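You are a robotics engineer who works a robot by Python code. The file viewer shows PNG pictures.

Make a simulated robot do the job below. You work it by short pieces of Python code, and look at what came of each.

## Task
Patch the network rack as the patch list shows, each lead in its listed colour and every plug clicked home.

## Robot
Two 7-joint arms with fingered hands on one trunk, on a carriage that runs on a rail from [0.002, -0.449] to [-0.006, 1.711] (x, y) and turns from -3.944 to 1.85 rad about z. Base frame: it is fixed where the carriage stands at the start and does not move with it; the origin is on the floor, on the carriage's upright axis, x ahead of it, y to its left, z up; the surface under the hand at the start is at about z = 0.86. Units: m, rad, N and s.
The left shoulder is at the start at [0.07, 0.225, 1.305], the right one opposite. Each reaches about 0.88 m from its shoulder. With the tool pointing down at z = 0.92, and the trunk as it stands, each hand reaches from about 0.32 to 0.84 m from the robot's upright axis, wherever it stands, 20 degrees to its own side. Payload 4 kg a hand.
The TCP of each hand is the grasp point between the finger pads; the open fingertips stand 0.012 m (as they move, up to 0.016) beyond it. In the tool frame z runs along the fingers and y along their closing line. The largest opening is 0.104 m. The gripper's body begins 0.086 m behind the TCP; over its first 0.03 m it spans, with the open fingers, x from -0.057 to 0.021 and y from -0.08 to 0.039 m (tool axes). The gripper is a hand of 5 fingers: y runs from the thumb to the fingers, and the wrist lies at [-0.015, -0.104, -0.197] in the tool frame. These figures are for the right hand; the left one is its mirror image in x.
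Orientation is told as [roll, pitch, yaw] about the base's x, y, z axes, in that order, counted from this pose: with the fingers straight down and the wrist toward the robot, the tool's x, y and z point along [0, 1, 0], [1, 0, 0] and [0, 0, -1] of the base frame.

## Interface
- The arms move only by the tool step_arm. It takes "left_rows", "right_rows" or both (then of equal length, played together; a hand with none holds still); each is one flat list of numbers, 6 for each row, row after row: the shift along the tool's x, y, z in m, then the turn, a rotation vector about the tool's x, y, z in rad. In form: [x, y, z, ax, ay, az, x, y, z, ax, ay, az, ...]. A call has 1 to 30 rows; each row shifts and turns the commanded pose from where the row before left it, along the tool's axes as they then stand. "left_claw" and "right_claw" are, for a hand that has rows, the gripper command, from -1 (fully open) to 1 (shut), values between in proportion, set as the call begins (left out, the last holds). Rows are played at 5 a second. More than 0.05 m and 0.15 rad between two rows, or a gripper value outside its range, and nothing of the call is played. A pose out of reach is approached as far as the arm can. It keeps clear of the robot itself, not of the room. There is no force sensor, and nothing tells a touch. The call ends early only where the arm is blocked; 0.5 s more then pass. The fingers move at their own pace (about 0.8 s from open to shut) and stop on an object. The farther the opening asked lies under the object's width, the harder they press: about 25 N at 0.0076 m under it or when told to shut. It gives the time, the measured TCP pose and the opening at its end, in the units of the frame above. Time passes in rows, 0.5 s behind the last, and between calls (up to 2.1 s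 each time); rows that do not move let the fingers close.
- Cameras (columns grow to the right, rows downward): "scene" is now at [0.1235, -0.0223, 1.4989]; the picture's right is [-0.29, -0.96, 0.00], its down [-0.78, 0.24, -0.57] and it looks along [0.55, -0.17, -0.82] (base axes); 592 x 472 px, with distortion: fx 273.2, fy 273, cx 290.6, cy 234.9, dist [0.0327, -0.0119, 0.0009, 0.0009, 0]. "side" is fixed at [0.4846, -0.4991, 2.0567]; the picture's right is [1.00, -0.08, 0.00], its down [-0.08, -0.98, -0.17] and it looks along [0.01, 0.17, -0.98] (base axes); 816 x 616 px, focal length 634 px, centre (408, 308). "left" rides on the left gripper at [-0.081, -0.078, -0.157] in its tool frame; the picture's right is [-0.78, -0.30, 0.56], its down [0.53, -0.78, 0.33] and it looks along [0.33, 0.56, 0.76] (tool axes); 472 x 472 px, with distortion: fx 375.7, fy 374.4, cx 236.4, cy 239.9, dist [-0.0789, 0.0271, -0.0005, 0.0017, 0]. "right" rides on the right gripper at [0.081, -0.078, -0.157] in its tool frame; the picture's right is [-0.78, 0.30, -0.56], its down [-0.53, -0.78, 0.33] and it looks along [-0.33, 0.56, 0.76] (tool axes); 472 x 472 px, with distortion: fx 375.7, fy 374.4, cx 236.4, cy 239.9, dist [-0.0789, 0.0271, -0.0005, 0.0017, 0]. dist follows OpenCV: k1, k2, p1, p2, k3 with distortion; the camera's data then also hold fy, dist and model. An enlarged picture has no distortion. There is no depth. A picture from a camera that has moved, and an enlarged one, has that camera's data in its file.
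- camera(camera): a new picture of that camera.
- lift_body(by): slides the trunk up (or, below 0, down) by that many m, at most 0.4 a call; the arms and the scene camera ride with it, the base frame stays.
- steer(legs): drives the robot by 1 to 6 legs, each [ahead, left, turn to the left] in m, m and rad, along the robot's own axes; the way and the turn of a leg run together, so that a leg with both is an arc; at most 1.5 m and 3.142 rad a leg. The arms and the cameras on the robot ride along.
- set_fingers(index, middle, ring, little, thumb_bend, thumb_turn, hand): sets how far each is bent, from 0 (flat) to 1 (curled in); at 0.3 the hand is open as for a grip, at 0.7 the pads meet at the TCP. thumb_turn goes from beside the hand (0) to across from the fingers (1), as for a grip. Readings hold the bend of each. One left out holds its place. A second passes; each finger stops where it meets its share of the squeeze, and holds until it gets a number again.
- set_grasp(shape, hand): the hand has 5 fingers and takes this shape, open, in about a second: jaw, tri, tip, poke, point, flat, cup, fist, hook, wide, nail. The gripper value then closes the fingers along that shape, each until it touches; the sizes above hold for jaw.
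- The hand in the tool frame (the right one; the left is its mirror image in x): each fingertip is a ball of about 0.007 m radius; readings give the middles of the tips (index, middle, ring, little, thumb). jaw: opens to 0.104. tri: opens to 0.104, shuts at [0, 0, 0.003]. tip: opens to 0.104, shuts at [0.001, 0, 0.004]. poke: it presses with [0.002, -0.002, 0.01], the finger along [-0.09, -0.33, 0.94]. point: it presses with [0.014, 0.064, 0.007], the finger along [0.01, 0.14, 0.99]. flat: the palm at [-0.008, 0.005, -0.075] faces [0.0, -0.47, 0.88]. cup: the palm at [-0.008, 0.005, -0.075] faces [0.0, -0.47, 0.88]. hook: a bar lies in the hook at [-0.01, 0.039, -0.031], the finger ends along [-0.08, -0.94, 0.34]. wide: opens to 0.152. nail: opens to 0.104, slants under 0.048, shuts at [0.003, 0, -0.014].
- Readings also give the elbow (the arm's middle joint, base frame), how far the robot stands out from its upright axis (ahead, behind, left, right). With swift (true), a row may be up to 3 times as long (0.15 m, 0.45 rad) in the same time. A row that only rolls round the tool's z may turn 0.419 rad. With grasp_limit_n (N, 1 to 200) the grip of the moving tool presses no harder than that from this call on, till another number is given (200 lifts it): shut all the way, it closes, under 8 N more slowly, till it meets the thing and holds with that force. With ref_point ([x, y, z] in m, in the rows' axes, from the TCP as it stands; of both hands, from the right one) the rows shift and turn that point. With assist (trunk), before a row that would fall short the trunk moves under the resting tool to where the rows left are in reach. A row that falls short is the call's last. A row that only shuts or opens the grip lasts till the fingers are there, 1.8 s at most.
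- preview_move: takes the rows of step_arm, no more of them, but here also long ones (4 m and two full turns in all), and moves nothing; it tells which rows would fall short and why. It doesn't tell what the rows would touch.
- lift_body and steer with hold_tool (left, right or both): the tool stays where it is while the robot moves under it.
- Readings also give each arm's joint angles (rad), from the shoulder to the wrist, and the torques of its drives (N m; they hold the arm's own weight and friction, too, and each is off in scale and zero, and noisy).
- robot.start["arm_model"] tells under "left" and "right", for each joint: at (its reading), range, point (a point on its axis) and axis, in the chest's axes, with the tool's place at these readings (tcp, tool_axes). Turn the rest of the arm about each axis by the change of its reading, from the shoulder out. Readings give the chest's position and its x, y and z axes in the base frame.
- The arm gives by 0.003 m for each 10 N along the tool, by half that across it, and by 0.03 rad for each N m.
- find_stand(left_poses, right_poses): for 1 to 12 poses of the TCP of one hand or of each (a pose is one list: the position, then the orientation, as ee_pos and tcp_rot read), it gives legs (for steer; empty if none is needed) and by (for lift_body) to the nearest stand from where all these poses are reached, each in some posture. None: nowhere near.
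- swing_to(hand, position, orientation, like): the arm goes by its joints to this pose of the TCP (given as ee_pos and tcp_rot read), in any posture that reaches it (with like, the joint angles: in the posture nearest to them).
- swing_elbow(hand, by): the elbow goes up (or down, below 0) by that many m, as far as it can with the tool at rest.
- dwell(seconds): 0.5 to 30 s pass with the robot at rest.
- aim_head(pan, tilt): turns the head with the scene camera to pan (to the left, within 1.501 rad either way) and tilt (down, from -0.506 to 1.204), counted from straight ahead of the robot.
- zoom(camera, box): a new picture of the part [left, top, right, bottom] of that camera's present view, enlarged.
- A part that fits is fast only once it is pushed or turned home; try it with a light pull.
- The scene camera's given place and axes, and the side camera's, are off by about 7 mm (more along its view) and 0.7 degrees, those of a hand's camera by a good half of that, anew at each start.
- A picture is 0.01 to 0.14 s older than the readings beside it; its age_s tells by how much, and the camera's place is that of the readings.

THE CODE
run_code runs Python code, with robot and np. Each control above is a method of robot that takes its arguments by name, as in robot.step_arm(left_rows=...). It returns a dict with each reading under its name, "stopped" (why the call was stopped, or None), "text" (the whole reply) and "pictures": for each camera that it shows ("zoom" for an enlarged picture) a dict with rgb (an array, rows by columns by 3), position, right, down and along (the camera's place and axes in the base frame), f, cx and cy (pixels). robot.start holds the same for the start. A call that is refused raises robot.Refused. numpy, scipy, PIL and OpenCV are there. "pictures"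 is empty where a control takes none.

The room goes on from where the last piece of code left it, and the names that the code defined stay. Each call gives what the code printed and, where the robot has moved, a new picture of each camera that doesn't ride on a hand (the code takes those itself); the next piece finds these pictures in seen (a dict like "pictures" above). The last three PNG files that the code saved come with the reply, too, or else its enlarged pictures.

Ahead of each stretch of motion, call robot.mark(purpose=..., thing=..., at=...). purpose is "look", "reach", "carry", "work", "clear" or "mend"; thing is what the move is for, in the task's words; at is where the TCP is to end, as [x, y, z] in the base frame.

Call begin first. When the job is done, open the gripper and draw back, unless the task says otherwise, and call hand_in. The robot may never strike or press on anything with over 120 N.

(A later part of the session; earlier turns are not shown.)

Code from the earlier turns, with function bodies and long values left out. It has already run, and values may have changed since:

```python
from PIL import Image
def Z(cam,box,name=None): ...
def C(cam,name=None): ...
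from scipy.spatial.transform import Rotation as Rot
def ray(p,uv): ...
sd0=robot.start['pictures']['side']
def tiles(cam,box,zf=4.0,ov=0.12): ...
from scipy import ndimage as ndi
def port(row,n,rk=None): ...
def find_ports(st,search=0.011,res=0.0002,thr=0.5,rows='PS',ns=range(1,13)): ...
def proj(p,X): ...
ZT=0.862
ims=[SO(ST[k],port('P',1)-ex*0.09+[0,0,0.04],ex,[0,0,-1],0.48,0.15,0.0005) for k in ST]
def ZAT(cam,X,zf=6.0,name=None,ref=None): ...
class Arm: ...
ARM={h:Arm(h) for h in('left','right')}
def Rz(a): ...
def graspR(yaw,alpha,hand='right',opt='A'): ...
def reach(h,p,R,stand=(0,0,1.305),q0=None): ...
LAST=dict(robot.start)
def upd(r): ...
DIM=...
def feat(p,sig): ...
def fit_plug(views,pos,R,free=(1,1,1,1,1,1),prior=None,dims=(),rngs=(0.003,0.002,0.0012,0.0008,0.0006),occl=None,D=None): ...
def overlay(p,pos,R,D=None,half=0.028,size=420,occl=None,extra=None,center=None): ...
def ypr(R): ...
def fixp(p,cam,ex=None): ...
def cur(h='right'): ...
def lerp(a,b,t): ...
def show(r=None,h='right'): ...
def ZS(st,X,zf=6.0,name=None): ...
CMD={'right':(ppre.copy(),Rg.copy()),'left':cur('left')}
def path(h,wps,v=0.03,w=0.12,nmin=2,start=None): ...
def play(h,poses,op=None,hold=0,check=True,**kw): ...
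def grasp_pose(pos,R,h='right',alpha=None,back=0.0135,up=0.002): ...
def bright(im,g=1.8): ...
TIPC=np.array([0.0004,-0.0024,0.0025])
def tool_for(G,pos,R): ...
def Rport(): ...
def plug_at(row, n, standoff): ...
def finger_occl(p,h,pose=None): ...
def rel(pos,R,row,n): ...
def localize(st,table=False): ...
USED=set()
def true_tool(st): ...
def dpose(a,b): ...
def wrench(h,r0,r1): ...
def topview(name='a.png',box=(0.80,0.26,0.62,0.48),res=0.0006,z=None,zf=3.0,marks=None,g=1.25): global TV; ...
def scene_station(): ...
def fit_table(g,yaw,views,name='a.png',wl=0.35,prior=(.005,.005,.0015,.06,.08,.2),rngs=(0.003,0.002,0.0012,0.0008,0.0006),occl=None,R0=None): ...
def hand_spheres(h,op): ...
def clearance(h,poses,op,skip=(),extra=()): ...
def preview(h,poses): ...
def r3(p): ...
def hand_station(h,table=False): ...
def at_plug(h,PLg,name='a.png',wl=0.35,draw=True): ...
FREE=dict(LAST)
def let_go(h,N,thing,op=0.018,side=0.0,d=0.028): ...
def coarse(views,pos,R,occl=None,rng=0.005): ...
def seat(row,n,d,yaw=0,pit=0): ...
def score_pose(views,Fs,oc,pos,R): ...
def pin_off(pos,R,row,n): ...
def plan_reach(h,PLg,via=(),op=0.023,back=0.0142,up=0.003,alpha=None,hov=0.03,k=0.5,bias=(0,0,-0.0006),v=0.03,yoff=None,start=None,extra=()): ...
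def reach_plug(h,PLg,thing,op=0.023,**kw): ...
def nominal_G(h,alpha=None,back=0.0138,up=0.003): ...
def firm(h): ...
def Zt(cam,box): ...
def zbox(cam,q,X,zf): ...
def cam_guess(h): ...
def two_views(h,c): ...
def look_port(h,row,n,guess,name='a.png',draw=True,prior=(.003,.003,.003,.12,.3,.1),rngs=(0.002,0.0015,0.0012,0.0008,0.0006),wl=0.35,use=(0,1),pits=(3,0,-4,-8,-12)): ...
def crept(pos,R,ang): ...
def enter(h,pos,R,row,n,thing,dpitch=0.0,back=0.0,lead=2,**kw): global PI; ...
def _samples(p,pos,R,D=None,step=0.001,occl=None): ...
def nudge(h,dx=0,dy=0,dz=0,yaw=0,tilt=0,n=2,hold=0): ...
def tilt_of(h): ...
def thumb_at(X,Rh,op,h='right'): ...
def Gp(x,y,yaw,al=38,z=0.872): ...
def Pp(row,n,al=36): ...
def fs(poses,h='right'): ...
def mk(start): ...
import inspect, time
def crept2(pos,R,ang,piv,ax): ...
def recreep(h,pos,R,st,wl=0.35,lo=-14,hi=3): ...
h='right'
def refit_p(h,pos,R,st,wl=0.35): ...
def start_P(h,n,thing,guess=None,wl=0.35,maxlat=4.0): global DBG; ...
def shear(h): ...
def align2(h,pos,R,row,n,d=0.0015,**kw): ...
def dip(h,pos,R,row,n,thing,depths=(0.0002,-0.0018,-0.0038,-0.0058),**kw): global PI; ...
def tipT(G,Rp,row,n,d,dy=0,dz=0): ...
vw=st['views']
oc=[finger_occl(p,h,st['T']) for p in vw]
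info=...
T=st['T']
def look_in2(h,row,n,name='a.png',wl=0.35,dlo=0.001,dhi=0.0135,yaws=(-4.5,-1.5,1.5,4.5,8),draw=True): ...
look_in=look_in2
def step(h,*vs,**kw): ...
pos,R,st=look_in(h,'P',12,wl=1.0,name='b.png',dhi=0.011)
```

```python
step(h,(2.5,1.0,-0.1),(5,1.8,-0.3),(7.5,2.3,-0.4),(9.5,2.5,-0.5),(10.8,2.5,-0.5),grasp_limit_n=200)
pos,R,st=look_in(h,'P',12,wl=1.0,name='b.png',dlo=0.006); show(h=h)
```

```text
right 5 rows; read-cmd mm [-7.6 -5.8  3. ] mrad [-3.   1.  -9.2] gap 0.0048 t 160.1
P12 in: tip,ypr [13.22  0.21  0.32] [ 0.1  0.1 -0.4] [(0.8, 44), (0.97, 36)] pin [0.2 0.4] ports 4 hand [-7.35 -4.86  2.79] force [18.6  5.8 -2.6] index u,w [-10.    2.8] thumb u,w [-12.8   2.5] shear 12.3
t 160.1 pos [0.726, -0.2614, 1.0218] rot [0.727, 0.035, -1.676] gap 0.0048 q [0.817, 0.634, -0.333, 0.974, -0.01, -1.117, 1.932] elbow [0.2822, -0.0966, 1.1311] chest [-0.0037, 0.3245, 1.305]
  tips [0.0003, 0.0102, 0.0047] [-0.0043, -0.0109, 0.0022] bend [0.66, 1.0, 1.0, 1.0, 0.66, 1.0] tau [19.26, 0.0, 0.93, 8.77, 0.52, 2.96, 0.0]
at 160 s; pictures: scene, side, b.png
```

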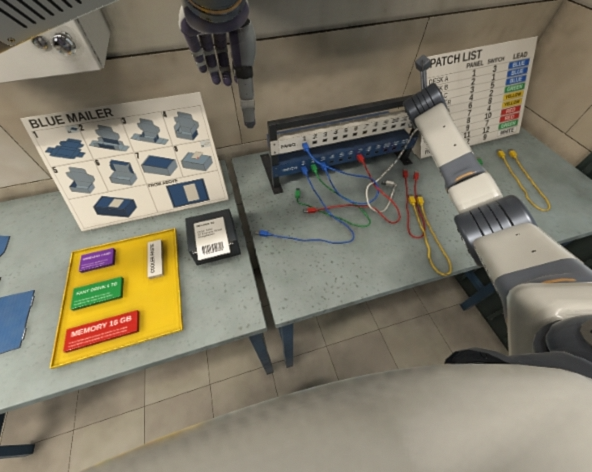

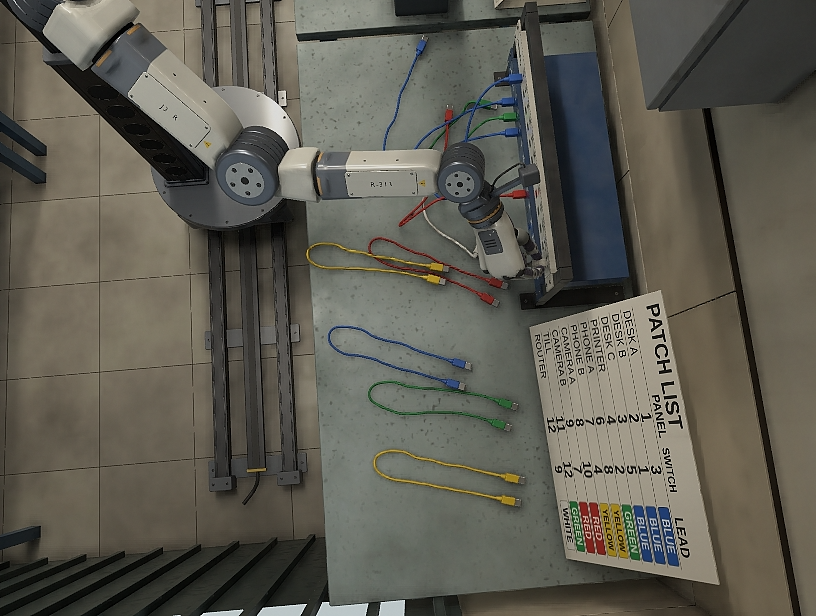

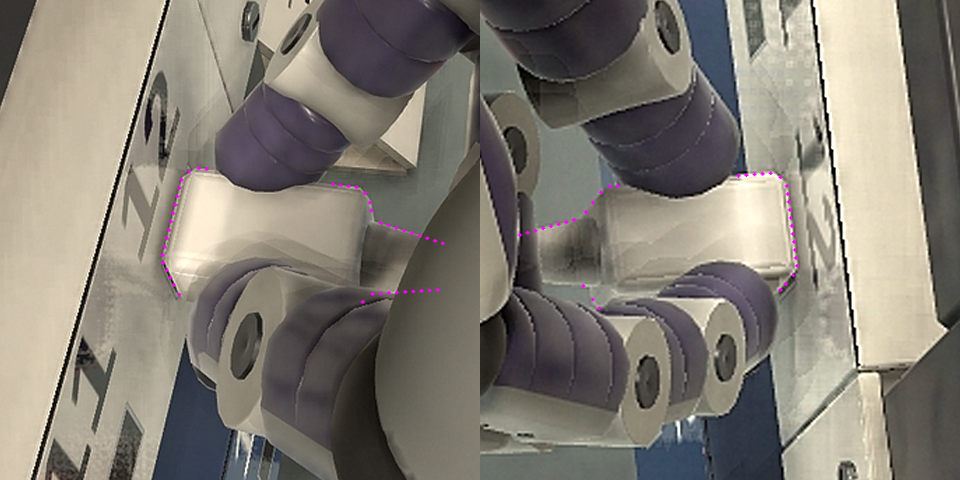

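```python
USED.add(('P',12)); N0=(CMD[h][0]+[-0.009,-0.007,0.002],CMD[h][1])
ss=scene_station(); print(len(ss['ports']))
a=Z('scene',[355,155,425,225]); Image.fromarray(bright(a['rgb'],1.3)).resize((944,944),Image.BICUBIC).save('a.png'); print(a['rgb'].shape)
sa=fixp(a,'scene',ss.get('ex'))
topview('c.png',box=(0.76,0.12,0.46,0.36),res=0.00045)
```

```text
17
(476, 592, 3)
at 160 s; pictures: a.png, c.png
```

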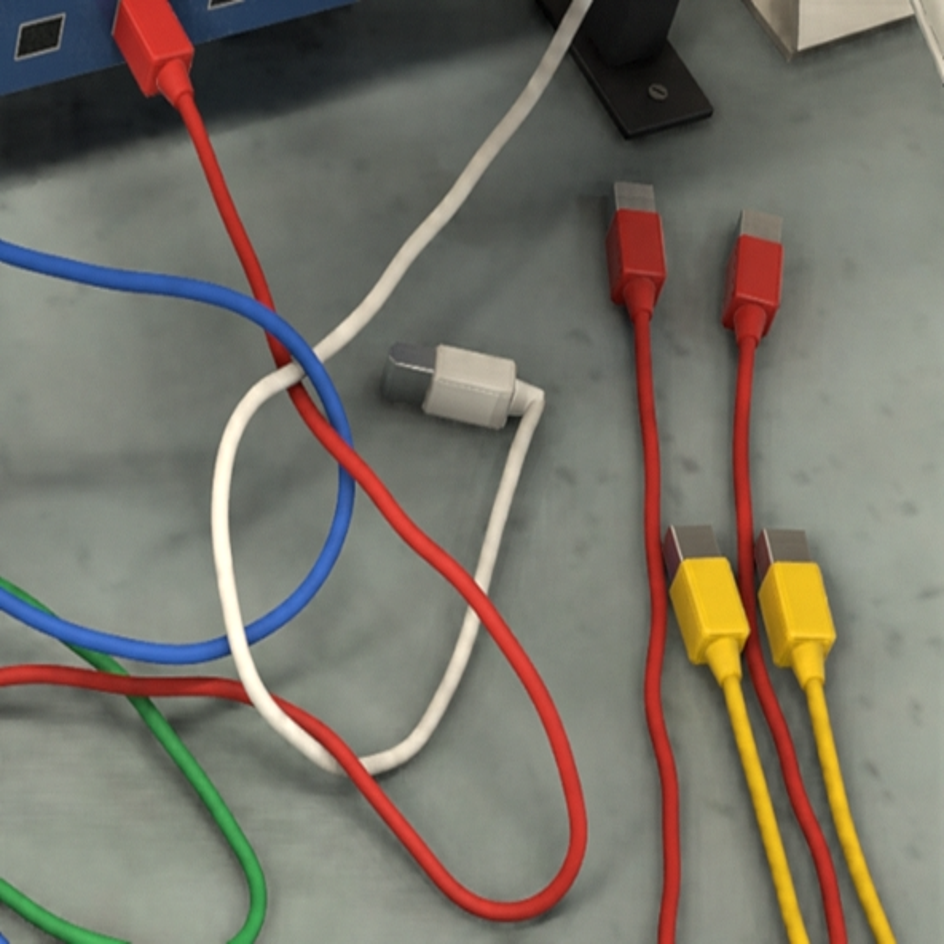

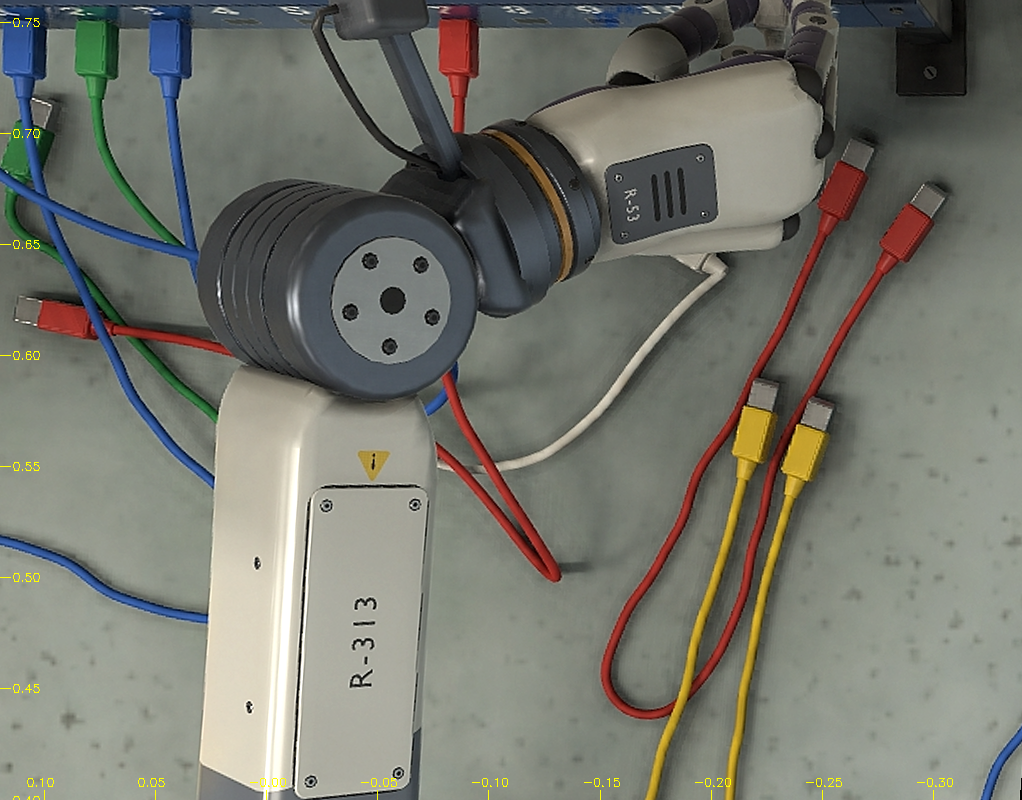

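```python
def on_table(p,u,v,z=None):
    o,d=ray(p,np.array([u,v])); d=d[0]; z=ZT+0.006 if z is None else z; return o+d*(z-o[2])/d[2]
g=on_table(sa,430*592/944,382*476/944); print(g, on_table(sa,535*592/944,400*476/944))
v1=ZS(ss,g,6)
for rl in (0,90,-45,45):
    v1['wl']=1.0
    R0=Rz(np.radians(60))@Rot.from_euler('x',np.radians(rl)).as_matrix(); g2=coarse([v1],g,R0)
    p_,R_,D,info,sd=fit_plug([v1],g2,R0,prior=(.005,.005,.001,.2,.1,.2)); print(rl,p_,np.degrees(ypr(R_)),info)
    if rl==0: ims=[]
    ims.append(overlay(v1,p_,R_,size=400))
Image.fromarray(np.vstack([np.hstack(ims[:2]),np.hstack(ims[2:])])).save('a.png')
Image.fromarray(bright(v1['rgb'],1.3)).resize((1184,944),Image.BICUBIC).save('b.png')
```

```text
[ 0.6546 -0.1777  0.8671] [ 0.64   -0.2046  0.8671]
0 [ 0.6557 -0.1775  0.8676] [57.1345  0.7801 -8.8264] [(0.66, 119)]
90 [ 0.6554 -0.1773  0.8679] [59.34   -0.9959 93.9423] [(0.73, 119)]
-45 [ 0.6555 -0.1774  0.8678] [ 57.2378   0.7198 -20.1412] [(0.67, 119)]
45 [ 0.6537 -0.1769  0.8657] [57.4919  7.4842 46.4139] [(0.39, 104)]
at 160 s; pictures: a.png, b.png
```

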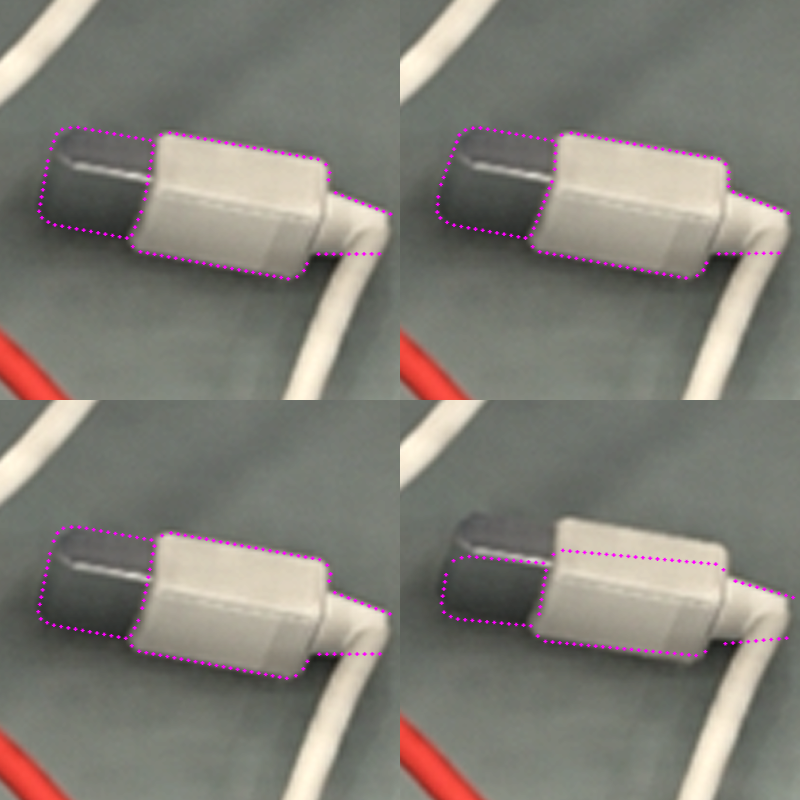

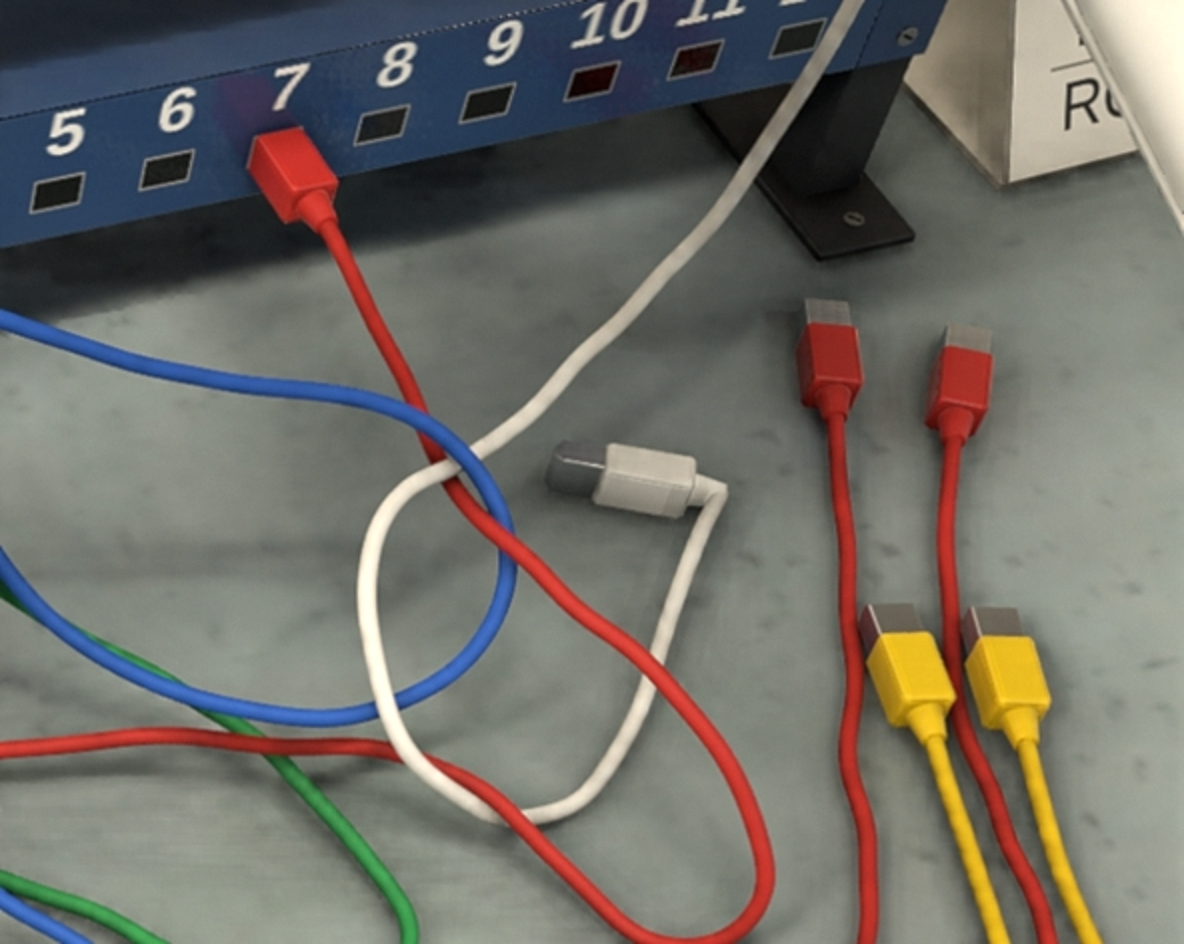

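```python
print(ARM['right'].__dict__.keys()); print(robot.start['arm_model']['right'])
WL=(np.array([0.6554,-0.1773,ZT+0.007]),Rz(np.radians(59)))
def Rx(a): return Rot.from_euler('x',a).as_matrix()
def sideG(h,alpha,back=0.015,up=0.002):
    # plug-in-hand when the pinch is across the flat faces (thumb on the plug's top)
    s=1 if h=='right' else -1
    p,Q=nominal_G(h,alpha=alpha,back=back,up=up); return p,Q@Rx(-s*np.pi/2)
q0=np.array(LAST['right_joint angles'])
for al in (38,45):
  Gs=sideG('right',np.radians(al)); TB=tool_for(Gs,*plug_at('S',9,-0.012)); TP=grasp_pose(*WL,alpha=np.radians(al),back=0.015,up=0.002)
  print(np.round(TB[1],2))
  for sy in (0.324,0.2,0.1,0.0,-0.1,-0.2):
    for T in (TP,TB):
        q,e,m,P=reach('right',*T,stand=(sy,0,1.305),q0=q0); print(al,sy,np.round(q,2),round(e,4),round(m,2),np.round(P[3],2))
Image.new('RGB',(8,8)).save('n.png')
```

```text
dict_keys(['at', 'rng', 'pt', 'ax', 'tcp', 'R', 'K', 'K2'])
{'at': [0.57788, 2.23577, -0.32812, 2.13105, 2.02598, -0.93148, 0.31608], 'range': [[-1.15192, 2.96706], [-0.40143, 2.56563], [-2.56563, 2.56563], [0.03491, 2.51327], [-2.86234, 2.86234], [-2.00713, 2.00713], [-3.00197, 3.00197]], 'point': [[0.07, -0.155, 0.0], [0.07, -0.225, 0.0], [0.0356, -0.3053, 0.0527], [-0.026, -0.4966, 0.1818], [0.0773, -0.4864, 0.1921], [0.288, -0.4321, 0.1885], [0.3211, -0.432, 0.1446]], 'axis': [[0.0, -1.0, 0.0], [-0.8376, 0.0, -0.5462], [-0.337, -0.787, 0.5168], [-0.1369, 0.5841, 0.8001], [0.9682, 0.2498, -0.0166], [0.2484, -0.9505, 0.1868], [0.6024, 0.0006, -0.7982]], 'slides': [False, False, False, False, False, False, False], 'tcp': [0.3926, -0.417, -0.0087], 'tool_axes': [[-0.0003, 1.0, 0.0005], [1.0, 0.0003, 0.0008], [0.0008, 0.0005, -1.0]]}
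[[ 0.79  0.    0.61]
 [-0.61 -0.    0.79]
 [ 0.   -1.   -0.  ]]
38 0.324 [ 0.47  0.71 -0.11  0.84  1.35 -0.71  0.03] 0.0 0.8 [ 0.21 -0.12  1.08]
38 0.324 [ 1.05  0.61  0.06  0.05  1.19 -1.38  1.27] 0.0715 0.02 [ 0.32 -0.1   1.18]
38 0.2 [ 0.42  0.85 -0.58  1.25  1.01 -0.46  0.85] 0.0 1.22 [ 0.18 -0.27  1.1 ]
38 0.2 [ 0.86  0.44  0.17  0.42  1.1  -1.3   1.5 ] 0.0 0.38 [ 0.32 -0.17  1.12]
38 0.1 [ 0.34  0.65 -0.46  1.43  0.56 -0.63  1.12] 0.0 1.05 [ 0.18 -0.32  1.05]
38 0.1 [ 0.64  0.37 -0.05  0.87  1.21 -1.19  1.83] 0.0 0.77 [ 0.28 -0.25  1.06]
38 0.0 [ 0.34  0.45 -0.48  1.5   0.27 -0.77  1.27] 0.0 0.86 [ 0.19 -0.37  1.02]
38 0.0 [ 0.58  0.27 -0.15  1.05  1.1  -1.09  2.04] 0.0 0.67 [ 0.27 -0.31  1.04]
38 -0.1 [ 0.38  0.27 -0.58  1.48  0.04 -0.85  1.43] 0.0 0.68 [ 0.21 -0.41  1.  ]
38 -0.1 [ 0.57  0.12 -0.23  1.1   0.94 -1.01  2.19] 0.0 0.52 [ 0.27 -0.36  1.03]
38 -0.2 [ 0.46  0.1  -0.71  1.37 -0.15 -0.91  1.59] 0.0 0.5 [ 0.23 -0.44  1.01]
38 -0.2 [ 0.6  -0.04 -0.3   1.03  0.78 -0.91  2.3 ] 0.0 0.36 [ 0.28 -0.41  1.04]
[[ 0.71  0.    0.71]
 [-0.71 -0.    0.71]
 [ 0.   -1.   -0.  ]]
45 0.324 [ 0.49  0.63  0.12  0.74  1.37 -0.8  -0.16] 0.0 0.7 [ 0.22 -0.1   1.07]
45 0.324 [ 1.04  0.6   0.12  0.05  1.18 -1.27  1.33] 0.0459 0.02 [ 0.32 -0.1   1.18]
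45 0.2 [ 0.43  0.88 -0.66  1.2   1.34 -0.32  0.65] 0.0 1.17 [ 0.18 -0.28  1.11]
45 0.2 [ 0.69  0.43  0.13  0.71  1.15 -1.22  1.73] 0.0 0.68 [ 0.28 -0.17  1.08]
45 0.1 [ 0.32  0.68 -0.47  1.39  0.69 -0.48  1.1 ] 0.0 1.08 [ 0.17 -0.33  1.05]
45 0.1 [ 0.56  0.34  0.01  1.02  1.1  -1.13  1.99] 0.0 0.74 [ 0.26 -0.24  1.04]
45 0.0 [ 0.29  0.45 -0.43  1.48  0.34 -0.62  1.25] 0.0 0.85 [ 0.18 -0.37  1.01]
45 0.0 [ 0.51  0.19 -0.05  1.16  0.92 -1.06  2.16] 0.0 0.59 [ 0.25 -0.29  1.02]
45 -0.1 [ 0.32  0.27 -0.51  1.48  0.06 -0.71  1.42] 0.0 0.67 [ 0.19 -0.4   1.  ]
45 -0.1 [ 0.5   0.03 -0.12  1.19  0.73 -1.    2.29] 0.0 0.43 [ 0.25 -0.33  1.02]
45 -0.2 [ 0.39  0.09 -0.64  1.37 -0.17 -0.76  1.6 ] 0.0 0.49 [ 0.21 -0.44  1.  ]
45 -0.2 [ 0.53 -0.14 -0.18  1.11  0.55 -0.9   2.4 ] 0.0 0.26 [ 0.26 -0.37  1.03]
at 160 s; pictures: n.png
```

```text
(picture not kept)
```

```python
let_go(h,N0,'white lead',op=0.02)
H=(np.array([0.585,-0.335,1.045]),graspR(np.radians(30),np.radians(42)))
ps=path(h,[(np.array([0.665,-0.285,1.062]),lerp(CMD[h],H,0.2)[1]),H],v=0.035); print(clearance(h,ps,0.02))
robot.mark(purpose='reach',thing='white lead',at=r3(H[0]))
play(h,ps)
r=upd(robot.steer(legs=[[0,-0.27,0]],hold_tool='right')); print(r['text'][:200]); show(h=h); print(LAST['robot x, y, heading'],dpose(cur(h),CMD[h]))
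topview('c.png',box=(0.76,0.12,0.46,0.36),res=0.00045)
b=C('right'); Image.fromarray(bright(b['rgb'],1.25)).resize((944,944),Image.BICUBIC).save('b.png')
```

```text
right 2 rows; read-cmd mm [2.4 0.9 2. ] mrad [-0.3 -2.3 -0.3] gap 0.0041 t 160.7
right 4 rows; read-cmd mm [-0.1 -1.5  1.8] mrad [-0.1 -0.3  1.7] gap 0.0231 t 162.7
{}
right 8 rows; read-cmd mm [-1.2  0.  -1.1] mrad [ 1.3 -0.3  0.2] gap 0.0231 t 164.7
clock: 170.8
left_ee_pos: [0.5158, -0.0121, 1.2921]
left_tcp_rot: [-0.001, 0.001, -0.007]
left_finger_gap: 0.1036
left_shape: jaw
left_bend: [0.3, 0.3, 0.3, 0.3, 0.3, 0.97]
left_fingertips: [[-0.006, 
t 170.8 pos [0.5834, -0.3363, 1.0449] rot [0.735, 0.001, -1.054] gap 0.0231 q [0.168, 0.908, -0.164, 2.002, 0.326, -1.18, 1.792] elbow [0.118, -0.4348, 1.0972] chest [-0.0009, 0.0569, 1.306]
  tips [0.0003, 0.0178, 0.0037] [0.0007, -0.0179, 0.0027] bend [0.62, 0.93, 0.95, 0.96, 0.61, 1.0] tau [9.14, 9.38, 5.48, 4.62, -0.86, 0.72, -0.11]
[0.0025, 0.0561, -0.011] (array([-1.6, -1.3, -0.1]), array([ 1.8, -1.2, -6.8]))
at 171 s; pictures: scene, side, c.png, b.png
```

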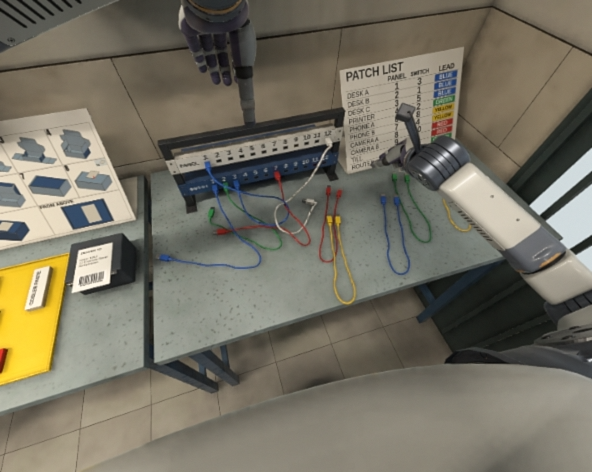

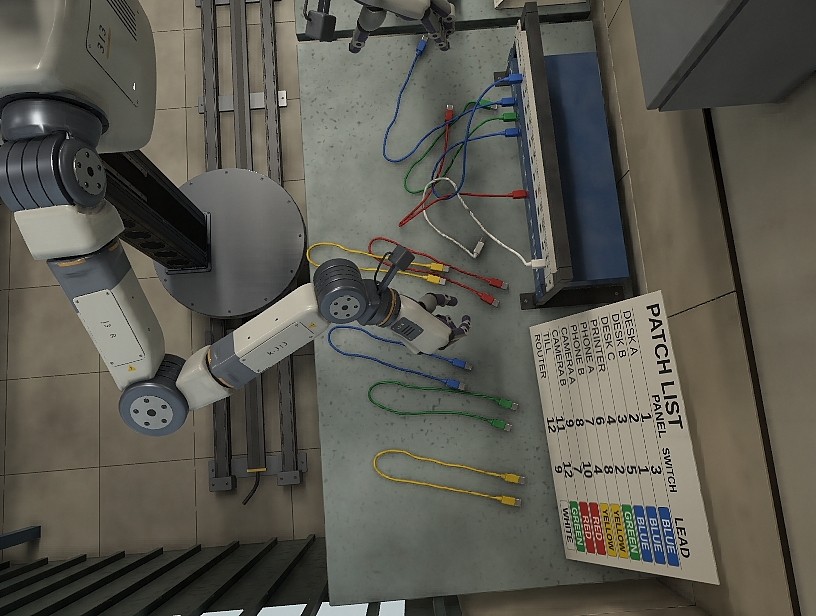

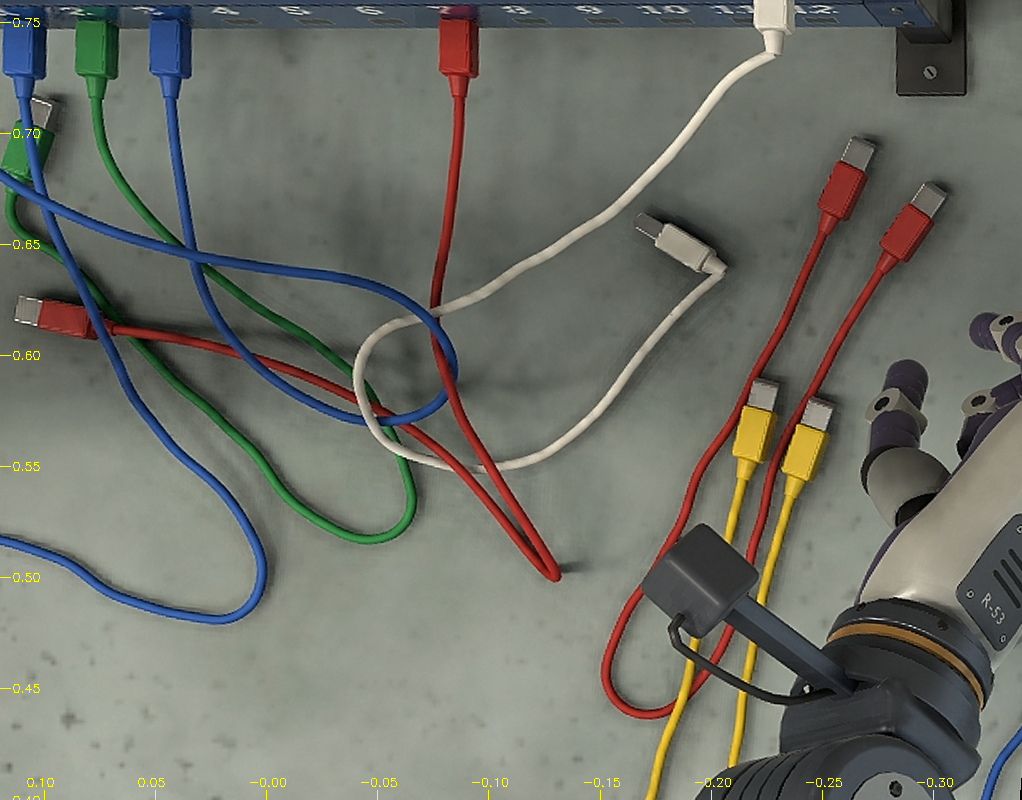

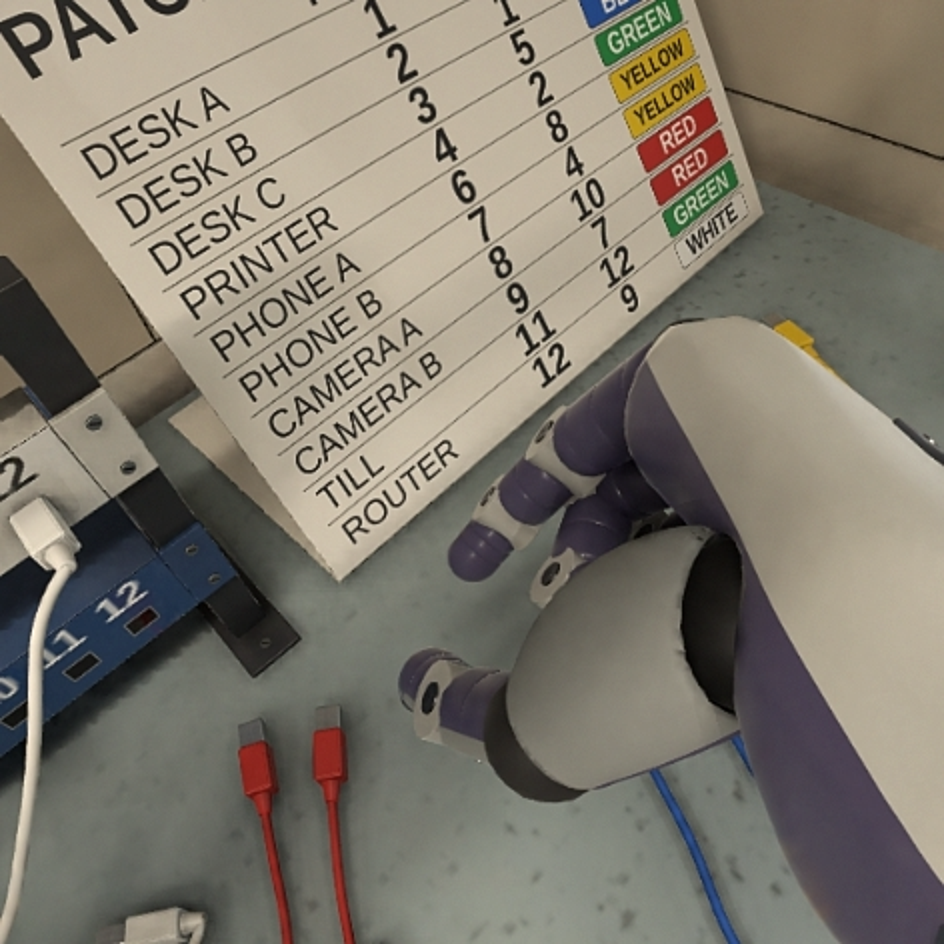

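```python
CMD[h]=H
print(r['text'][-900:])
def scene_station():
    full=C('scene'); q=fixp(full,'scene'); uv=proj(q,np.array([port(r_,k) for r_ in 'PS' for k in(1,12)]))
    st=dict(cam='scene',tiles=[full],full=full); st['tiles']=tiles('scene',[uv[:,0].min()-8,uv[:,1].min()-8,uv[:,0].max()+8,uv[:,1].max()+8],5)
    st['ports']={k:v for k,v in find_ports(st,search=0.004,thr=0.85).items() if k not in USED}
    if len(st['ports'])>=4: st['rms']=localize(st)
    return st
ss=scene_station(); print(len(ss['ports']),ss.get('rms'),ss.get('ex'))
def cmask(rgb,col):
    f=rgb.astype(np.float32); r_,g_,b_=f[...,0],f[...,1],f[...,2]; s=f.sum(-1)+1
    if col=='red': return r_/s>0.55
    if col=='green': return (g_/s>0.45)&(r_/s<0.3)
    if col=='blue': return (b_/s>0.48)&(s>150)
    if col=='yellow': return (b_/s<0.17)&(g_/s>0.33)&(s>150)
    if col=='white': return (s>1.28*np.median(s))&(r_/s<0.38)&(b_/s>0.27)&(r_>=g_*0.99)
def heights(pts,col,view):
    M=cmask(view['rgb'],col); o=np.array(fixp(sd0,'side')['position']); out=[]
    for ij in pts:
        X0=TV(*ij).copy(); X0[2]=ZT+0.011; zs=np.arange(ZT,1.05,0.001); X=o+(X0-o)[None]*((zs-o[2])/(X0[2]-o[2]))[:,None]
        uv=np.round(proj(view,X)).astype(int); ok=(uv[:,0]>=0)&(uv[:,0]<M.shape[1])&(uv[:,1]>=0)&(uv[:,1]<M.shape[0])
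        hit=np.zeros(len(zs),bool); hit[ok]=M[uv[ok,1],uv[ok,0]]; lab,n=ndi.label(hit)
        c=[np.round(X[lab==k+1].mean(0),3) for k in range(n) if (lab==k+1).sum()>=2]; print(ij,*c); out.append(c)
    return out
sv=ZS(ss,np.array([0.64,-0.13,0.92]),3.6); Image.fromarray(bright(sv['rgb'],1.2)).resize((1184,944),Image.BICUBIC).save('b.png')
W=heights([(750,62),(715,97),(675,150),(635,192),(590,225),(540,257),(490,288),(440,313),(380,330),(358,380),(385,445),(450,468),(550,452),(620,383),(690,295)],'white',sv)
g=np.array([0.6554,-0.1773,ZT+0.007])
views=[ZAT('side',g,6,ref=sd0),ZS(ss,g,6)]
pos,R=fit_table(g,0,views,wl=1.0,R0=Rz(np.radians(59))@Rx(-np.pi/2),name='a.png'); WL=(pos,R)
```

```text
4, -1.759, 1.426]
left_joint torques: [14.62, 1.39, 6.2, -1.04, -0.84, 0.06, 0.0]
left_elbow: [0.3971, 0.3106, 1.4054]
right_ee_pos: [0.5834, -0.3363, 1.0449]
right_tcp_rot: [0.735, 0.001, -1.054]
right_finger_gap: 0.0231
right_shape: tip
right_bend: [0.62, 0.93, 0.95, 0.96, 0.61, 1.0]
right_fingertips: [[0.0003, 0.0178, 0.0037], [-0.0094, -0.0035, -0.0472], [-0.0246, -0.0074, -0.0569], [-0.0368, -0.0077, -0.0615], [0.0007, -0.0179, 0.0027]]
right_joint angles: [0.168, 0.908, -0.164, 2.002, 0.326, -1.18, 1.792]
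right_joint torques: [9.14, 9.38, 5.48, 4.62, -0.86, 0.72, -0.11]
right_elbow: [0.118, -0.4348, 1.0972]
trunk travel left (down, up): [-0.8, 0.14]
robot x, y, heading: [0.0025, 0.0561, -0.011]
stands out: [0.609, 0.228, 1.876, 0.727]
chest position: [-0.0009, 0.0569, 1.306]
chest axes: [[1.0, -0.0096, 0.0], [0.0096, 1.0, -0.0003], [0.0, 0.0003, 1.0]]
head pan, tilt: [-0.295, 0.96]
17 0.23945291517290251 [-0.0003 -0.0007  0.0002  0.0007 -0.0002 -0.0002]
(750, 62) [ 0.717 -0.236  0.947] [ 0.708 -0.246  0.991] [ 0.706 -0.248  0.998] [ 0.702 -0.253  1.019] [ 0.696 -0.259  1.046]
(715, 97) [ 0.698 -0.226  0.968] [ 0.683 -0.245  1.043]
(675, 150) [ 0.67  -0.219  1.003]
(635, 192) [ 0.66  -0.19   0.956] [ 0.653 -0.203  1.004]
(590, 225) [ 0.647 -0.17   0.955]
(540, 257) [ 0.635 -0.147  0.946]
(490, 288) [ 0.622 -0.124  0.941]
(440, 313) [ 0.612 -0.102  0.94 ]
(380, 330) [ 0.606 -0.071  0.926]
(358, 380) [ 0.585 -0.061  0.923]
(385, 445) [ 0.558 -0.065  0.902] [ 0.55  -0.116  1.037]
(450, 468) [ 0.549 -0.085  0.88 ]
(550, 452) [ 0.557 -0.127  0.871] [ 0.552 -0.151  0.947] [ 0.55  -0.161  0.979]
(620, 383) [ 0.588 -0.159  0.872] [ 0.582 -0.178  0.938]
(690, 295) [ 0.628 -0.19   0.87 ] [ 0.625 -0.195  0.888]
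plug [ 0.6552 -0.1772  0.868 ] h 6.9 ypr [ 58.3  -0.1 -92.8] [(0.74, 99), (0.84, 114)]
at 171 s; pictures: b.png, a.png
```

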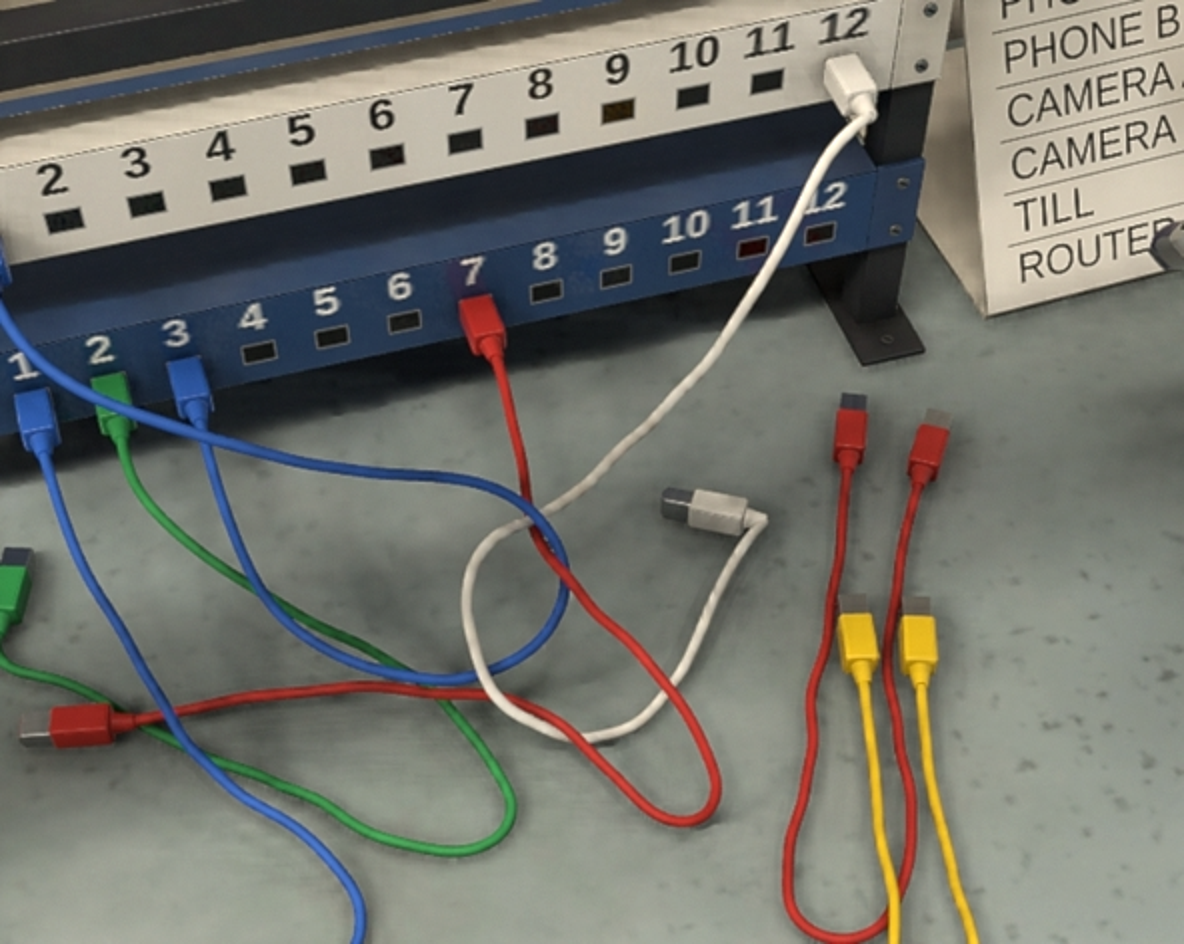

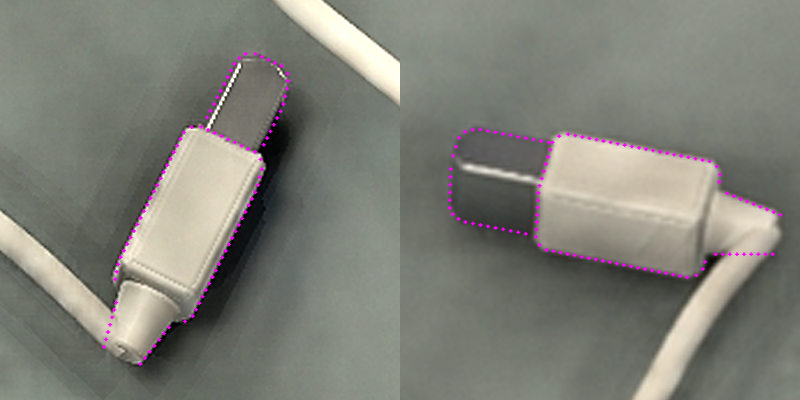

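```python
print(ARM[h].K if np.ndim(ARM[h].K)<2 else np.shape(ARM[h].K), np.shape(ARM[h].K2))
# joint stiffness from this session's loaded/unloaded pairs: fit  dx = J diag(c) dtau
D_=[([0.759,0.674,-0.318,1.052,0.024,-1.127,1.932],[17.11,6.66,2.94,6.56,-0.67,1.35,0.0],[-3.2,0,1.7],[1.7,-2.5,2.7]),
([0.775,0.663,-0.321,1.035,0.014,-1.133,1.934],[17.28,3.4,2.09,7.36,-0.05,1.86,-0.13],[-4.3,-4.2,0.7],[0,0.7,-3.2]),
([0.78,0.654,-0.323,1.026,0.005,-1.133,1.936],[17.95,2.91,1.7,7.58,-0.02,2.07,-0.03],[-3.4,-3.5,-0.2],[-1.9,1.9,-5.2]),
([0.817,0.634,-0.333,0.974,-0.01,-1.117,1.932],[19.26,0.0,0.93,8.77,0.52,2.96,0.0],[-7.6,-5.8,3],[-3,1,-9.2]),
([0.77,0.66,-0.307,1.035,0.017,-1.14,1.944],[16.89,3.96,2.11,6.75,-0.1,1.84,-0.02],[-3.2,-2.7,2.9],[-3,5.2,-5.4])]
t0=np.array([16.03,7.29,3.23,5.74,-1.05,0.73,-0.13])
def Jac(h,q):
    t,Rc,P,A=ARM[h].fk(np.array(q)); return np.vstack([np.cross(A,t-P).T,A.T])
for q,tau,dx,dr in D_:
    J=Jac(h,q); dt=np.array(tau)-t0; F=np.linalg.lstsq(J[:3].T,dt,rcond=None)[0]
    print(np.round(F,1),np.round(dt,1),'unit-compliance 1e-3:',np.round(-J@dt,1),'seen',dx,dr)
def cab_clear(h,poses,op,pts):
    X0,rad=hand_spheres(h,op); pts=np.array(pts); s=np.r_[0,np.cumsum(np.linalg.norm(np.diff(pts,axis=0),axis=1))]; q=np.arange(0,s[-1],0.003); Cb=np.c_[[np.interp(q,s,pts[:,i]) for i in range(3)]].T
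    out=[]
    for p,R in poses:
        X=X0@R.T+p; d=np.linalg.norm(X[:,None]-Cb[None],axis=2)-rad[:,None]-0.0025; j,k=np.unravel_index(d.argmin(),d.shape); out.append((round(d[j,k]*1e3),int(j),round((Cb[k]-X[j])[2]*1e3)))
    return out
CW=[(0.703,-0.258,1.012),(0.692,-0.228,0.978),(0.675,-0.208,0.964),(0.66,-0.19,0.957),(0.647,-0.17,0.953),(0.635,-0.147,0.946),(0.622,-0.124,0.941),(0.612,-0.102,0.94),(0.606,-0.071,0.926)]
PLw=(WL[0],Rz(np.radians(58.3))); AL=np.radians(42)
ps=plan_reach(h,PLw,via=[((0.60,-0.275,0.945),0.8)],alpha=AL,back=0.016,up=0.0022,yoff=np.radians(-1),hov=0.025,k=0.7,op=0.021)
print(len(ps),cab_clear(h,ps,0.021,CW)); preview(h,ps); print(ps[-1][0]+ps[-1][1]@TIPC)
CW2=[(0.638,-0.205,0.868),(0.628,-0.19,0.868),(0.588,-0.159,0.866)]
print(cab_clear(h,ps[-4:],0.021,CW2))
Image.new('RGB',(8,8)).save('n.png')
```

```text
(7, 3, 3) (7, 3, 3)
[2.4 0.5 0.6] [ 1.1 -0.6 -0.3  0.8  0.4  0.6  0.1] unit-compliance 1e-3: [-0.7 -0.8 -0.8 -0.5  2.1 -1.5] seen [-3.2, 0, 1.7] [1.7, -2.5, 2.7]
[ 6.   3.4 -0.8] [ 1.2 -3.9 -1.1  1.6  1.   1.1  0. ] unit-compliance 1e-3: [-1.9 -3.5 -0.2 -2.6  2.7 -5.3] seen [-4.3, -4.2, 0.7] [0, 0.7, -3.2]
[ 8.   3.3 -0.9] [ 1.9 -4.4 -1.5  1.8  1.   1.3  0.1] unit-compliance 1e-3: [-2.3 -3.9 -0.6 -2.7  3.6 -6.1] seen [-3.4, -3.5, -0.2] [-1.9, 1.9, -5.2]
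[13.4  5.2 -1.4] [ 3.2 -7.3 -2.3  3.   1.6  2.2  0.1] unit-compliance 1e-3: [ -3.9  -6.5  -1.2  -4.3   6.1 -10. ] seen [-7.6, -5.8, 3] [-3, 1, -9.2]
[ 7.   1.8 -1.9] [ 0.9 -3.3 -1.1  1.   1.   1.1  0.1] unit-compliance 1e-3: [-1.5 -2.9  0.1 -2.4  2.  -4.4] seen [-3.2, -2.7, 2.9] [-3, 5.2, -5.4]
clearance {'table': (0.6, 9, 6)}
11 [(127, 0, -18), (119, 0, 0), (111, 0, 20), (104, 0, 26), (94, 0, 20), (81, 0, 31), (64, 1, 34), (50, 3, 28), (43, 4, 21), (41, 4, 34), (39, 5, 26)]
11 rows: every row is in reach
[ 0.6468 -0.1908  0.8696]
[(36, 6, -40), (17, 6, -27), (3, 6, -13), (0, 6, -2)]
at 171 s; pictures: scene, side, n.png
```

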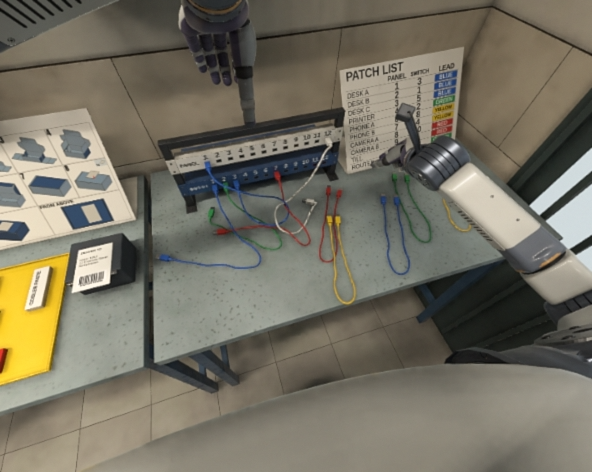

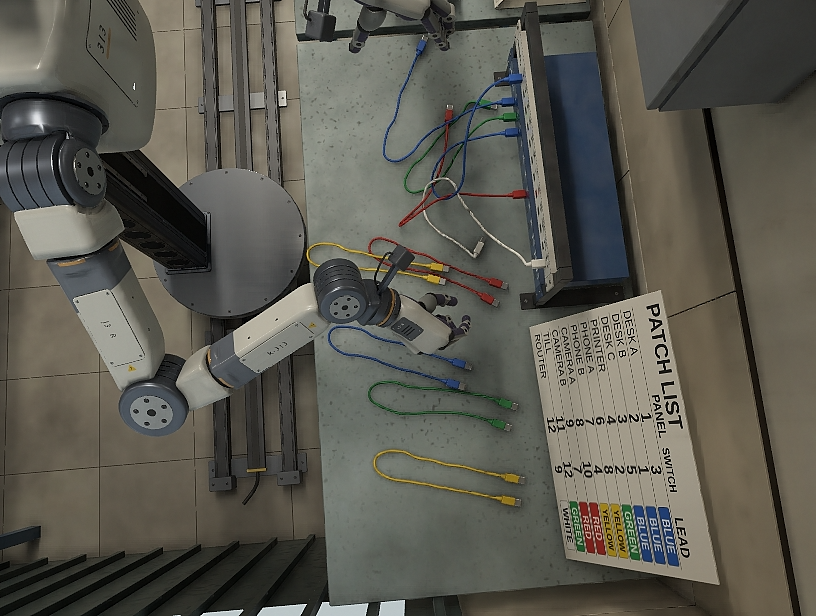

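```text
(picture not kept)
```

```python
reach_plug(h,PLw,'white lead',via=[((0.605,-0.27,0.945),0.8)],alpha=AL,back=0.0148,up=0.0022,yoff=np.radians(-1),hov=0.025,k=0.35,op=0.021)
pos,R,st=at_plug(h,WL,wl=1.0,name='a.png')
a=ZAT('side',WL[0],6,ref=sd0); Image.fromarray(bright(a['rgb'],1.3)).save('c.png')
```

```text
clearance {'table': (0.6, 9, 6)}
right 11 rows; read-cmd mm [-1.3 -2.4  1.4] mrad [  8.   -0.4 -11.3] gap 0.0231 t 173.3
t 173.3 pos [0.6471, -0.1951, 0.8726] rot [0.74, 0.004, -0.582] gap 0.0231 q [0.342, 0.604, -0.525, 1.464, 0.401, -0.604, 1.344] elbow [0.1761, -0.3561, 1.0423] chest [-0.0005, 0.0555, 1.3057]
  tips [0.0003, 0.0178, 0.0037] [0.0007, -0.0179, 0.0027] bend [0.62, 0.93, 0.95, 0.96, 0.61, 1.0] tau [10.19, 5.09, 3.86, 5.23, -0.45, 0.75, -0.11]
ports 4 0.18 | pinch centre in plug frame mm [-15.    0.7   0.6] yaw diff -0.7 moved [-1.3 -1.3  5.1] [(0.84, 103)] hand [-1.89 -0.83  0.37] [  6.3   0.5 -11.1]
at 174 s; pictures: scene, side, a.png, c.png
```

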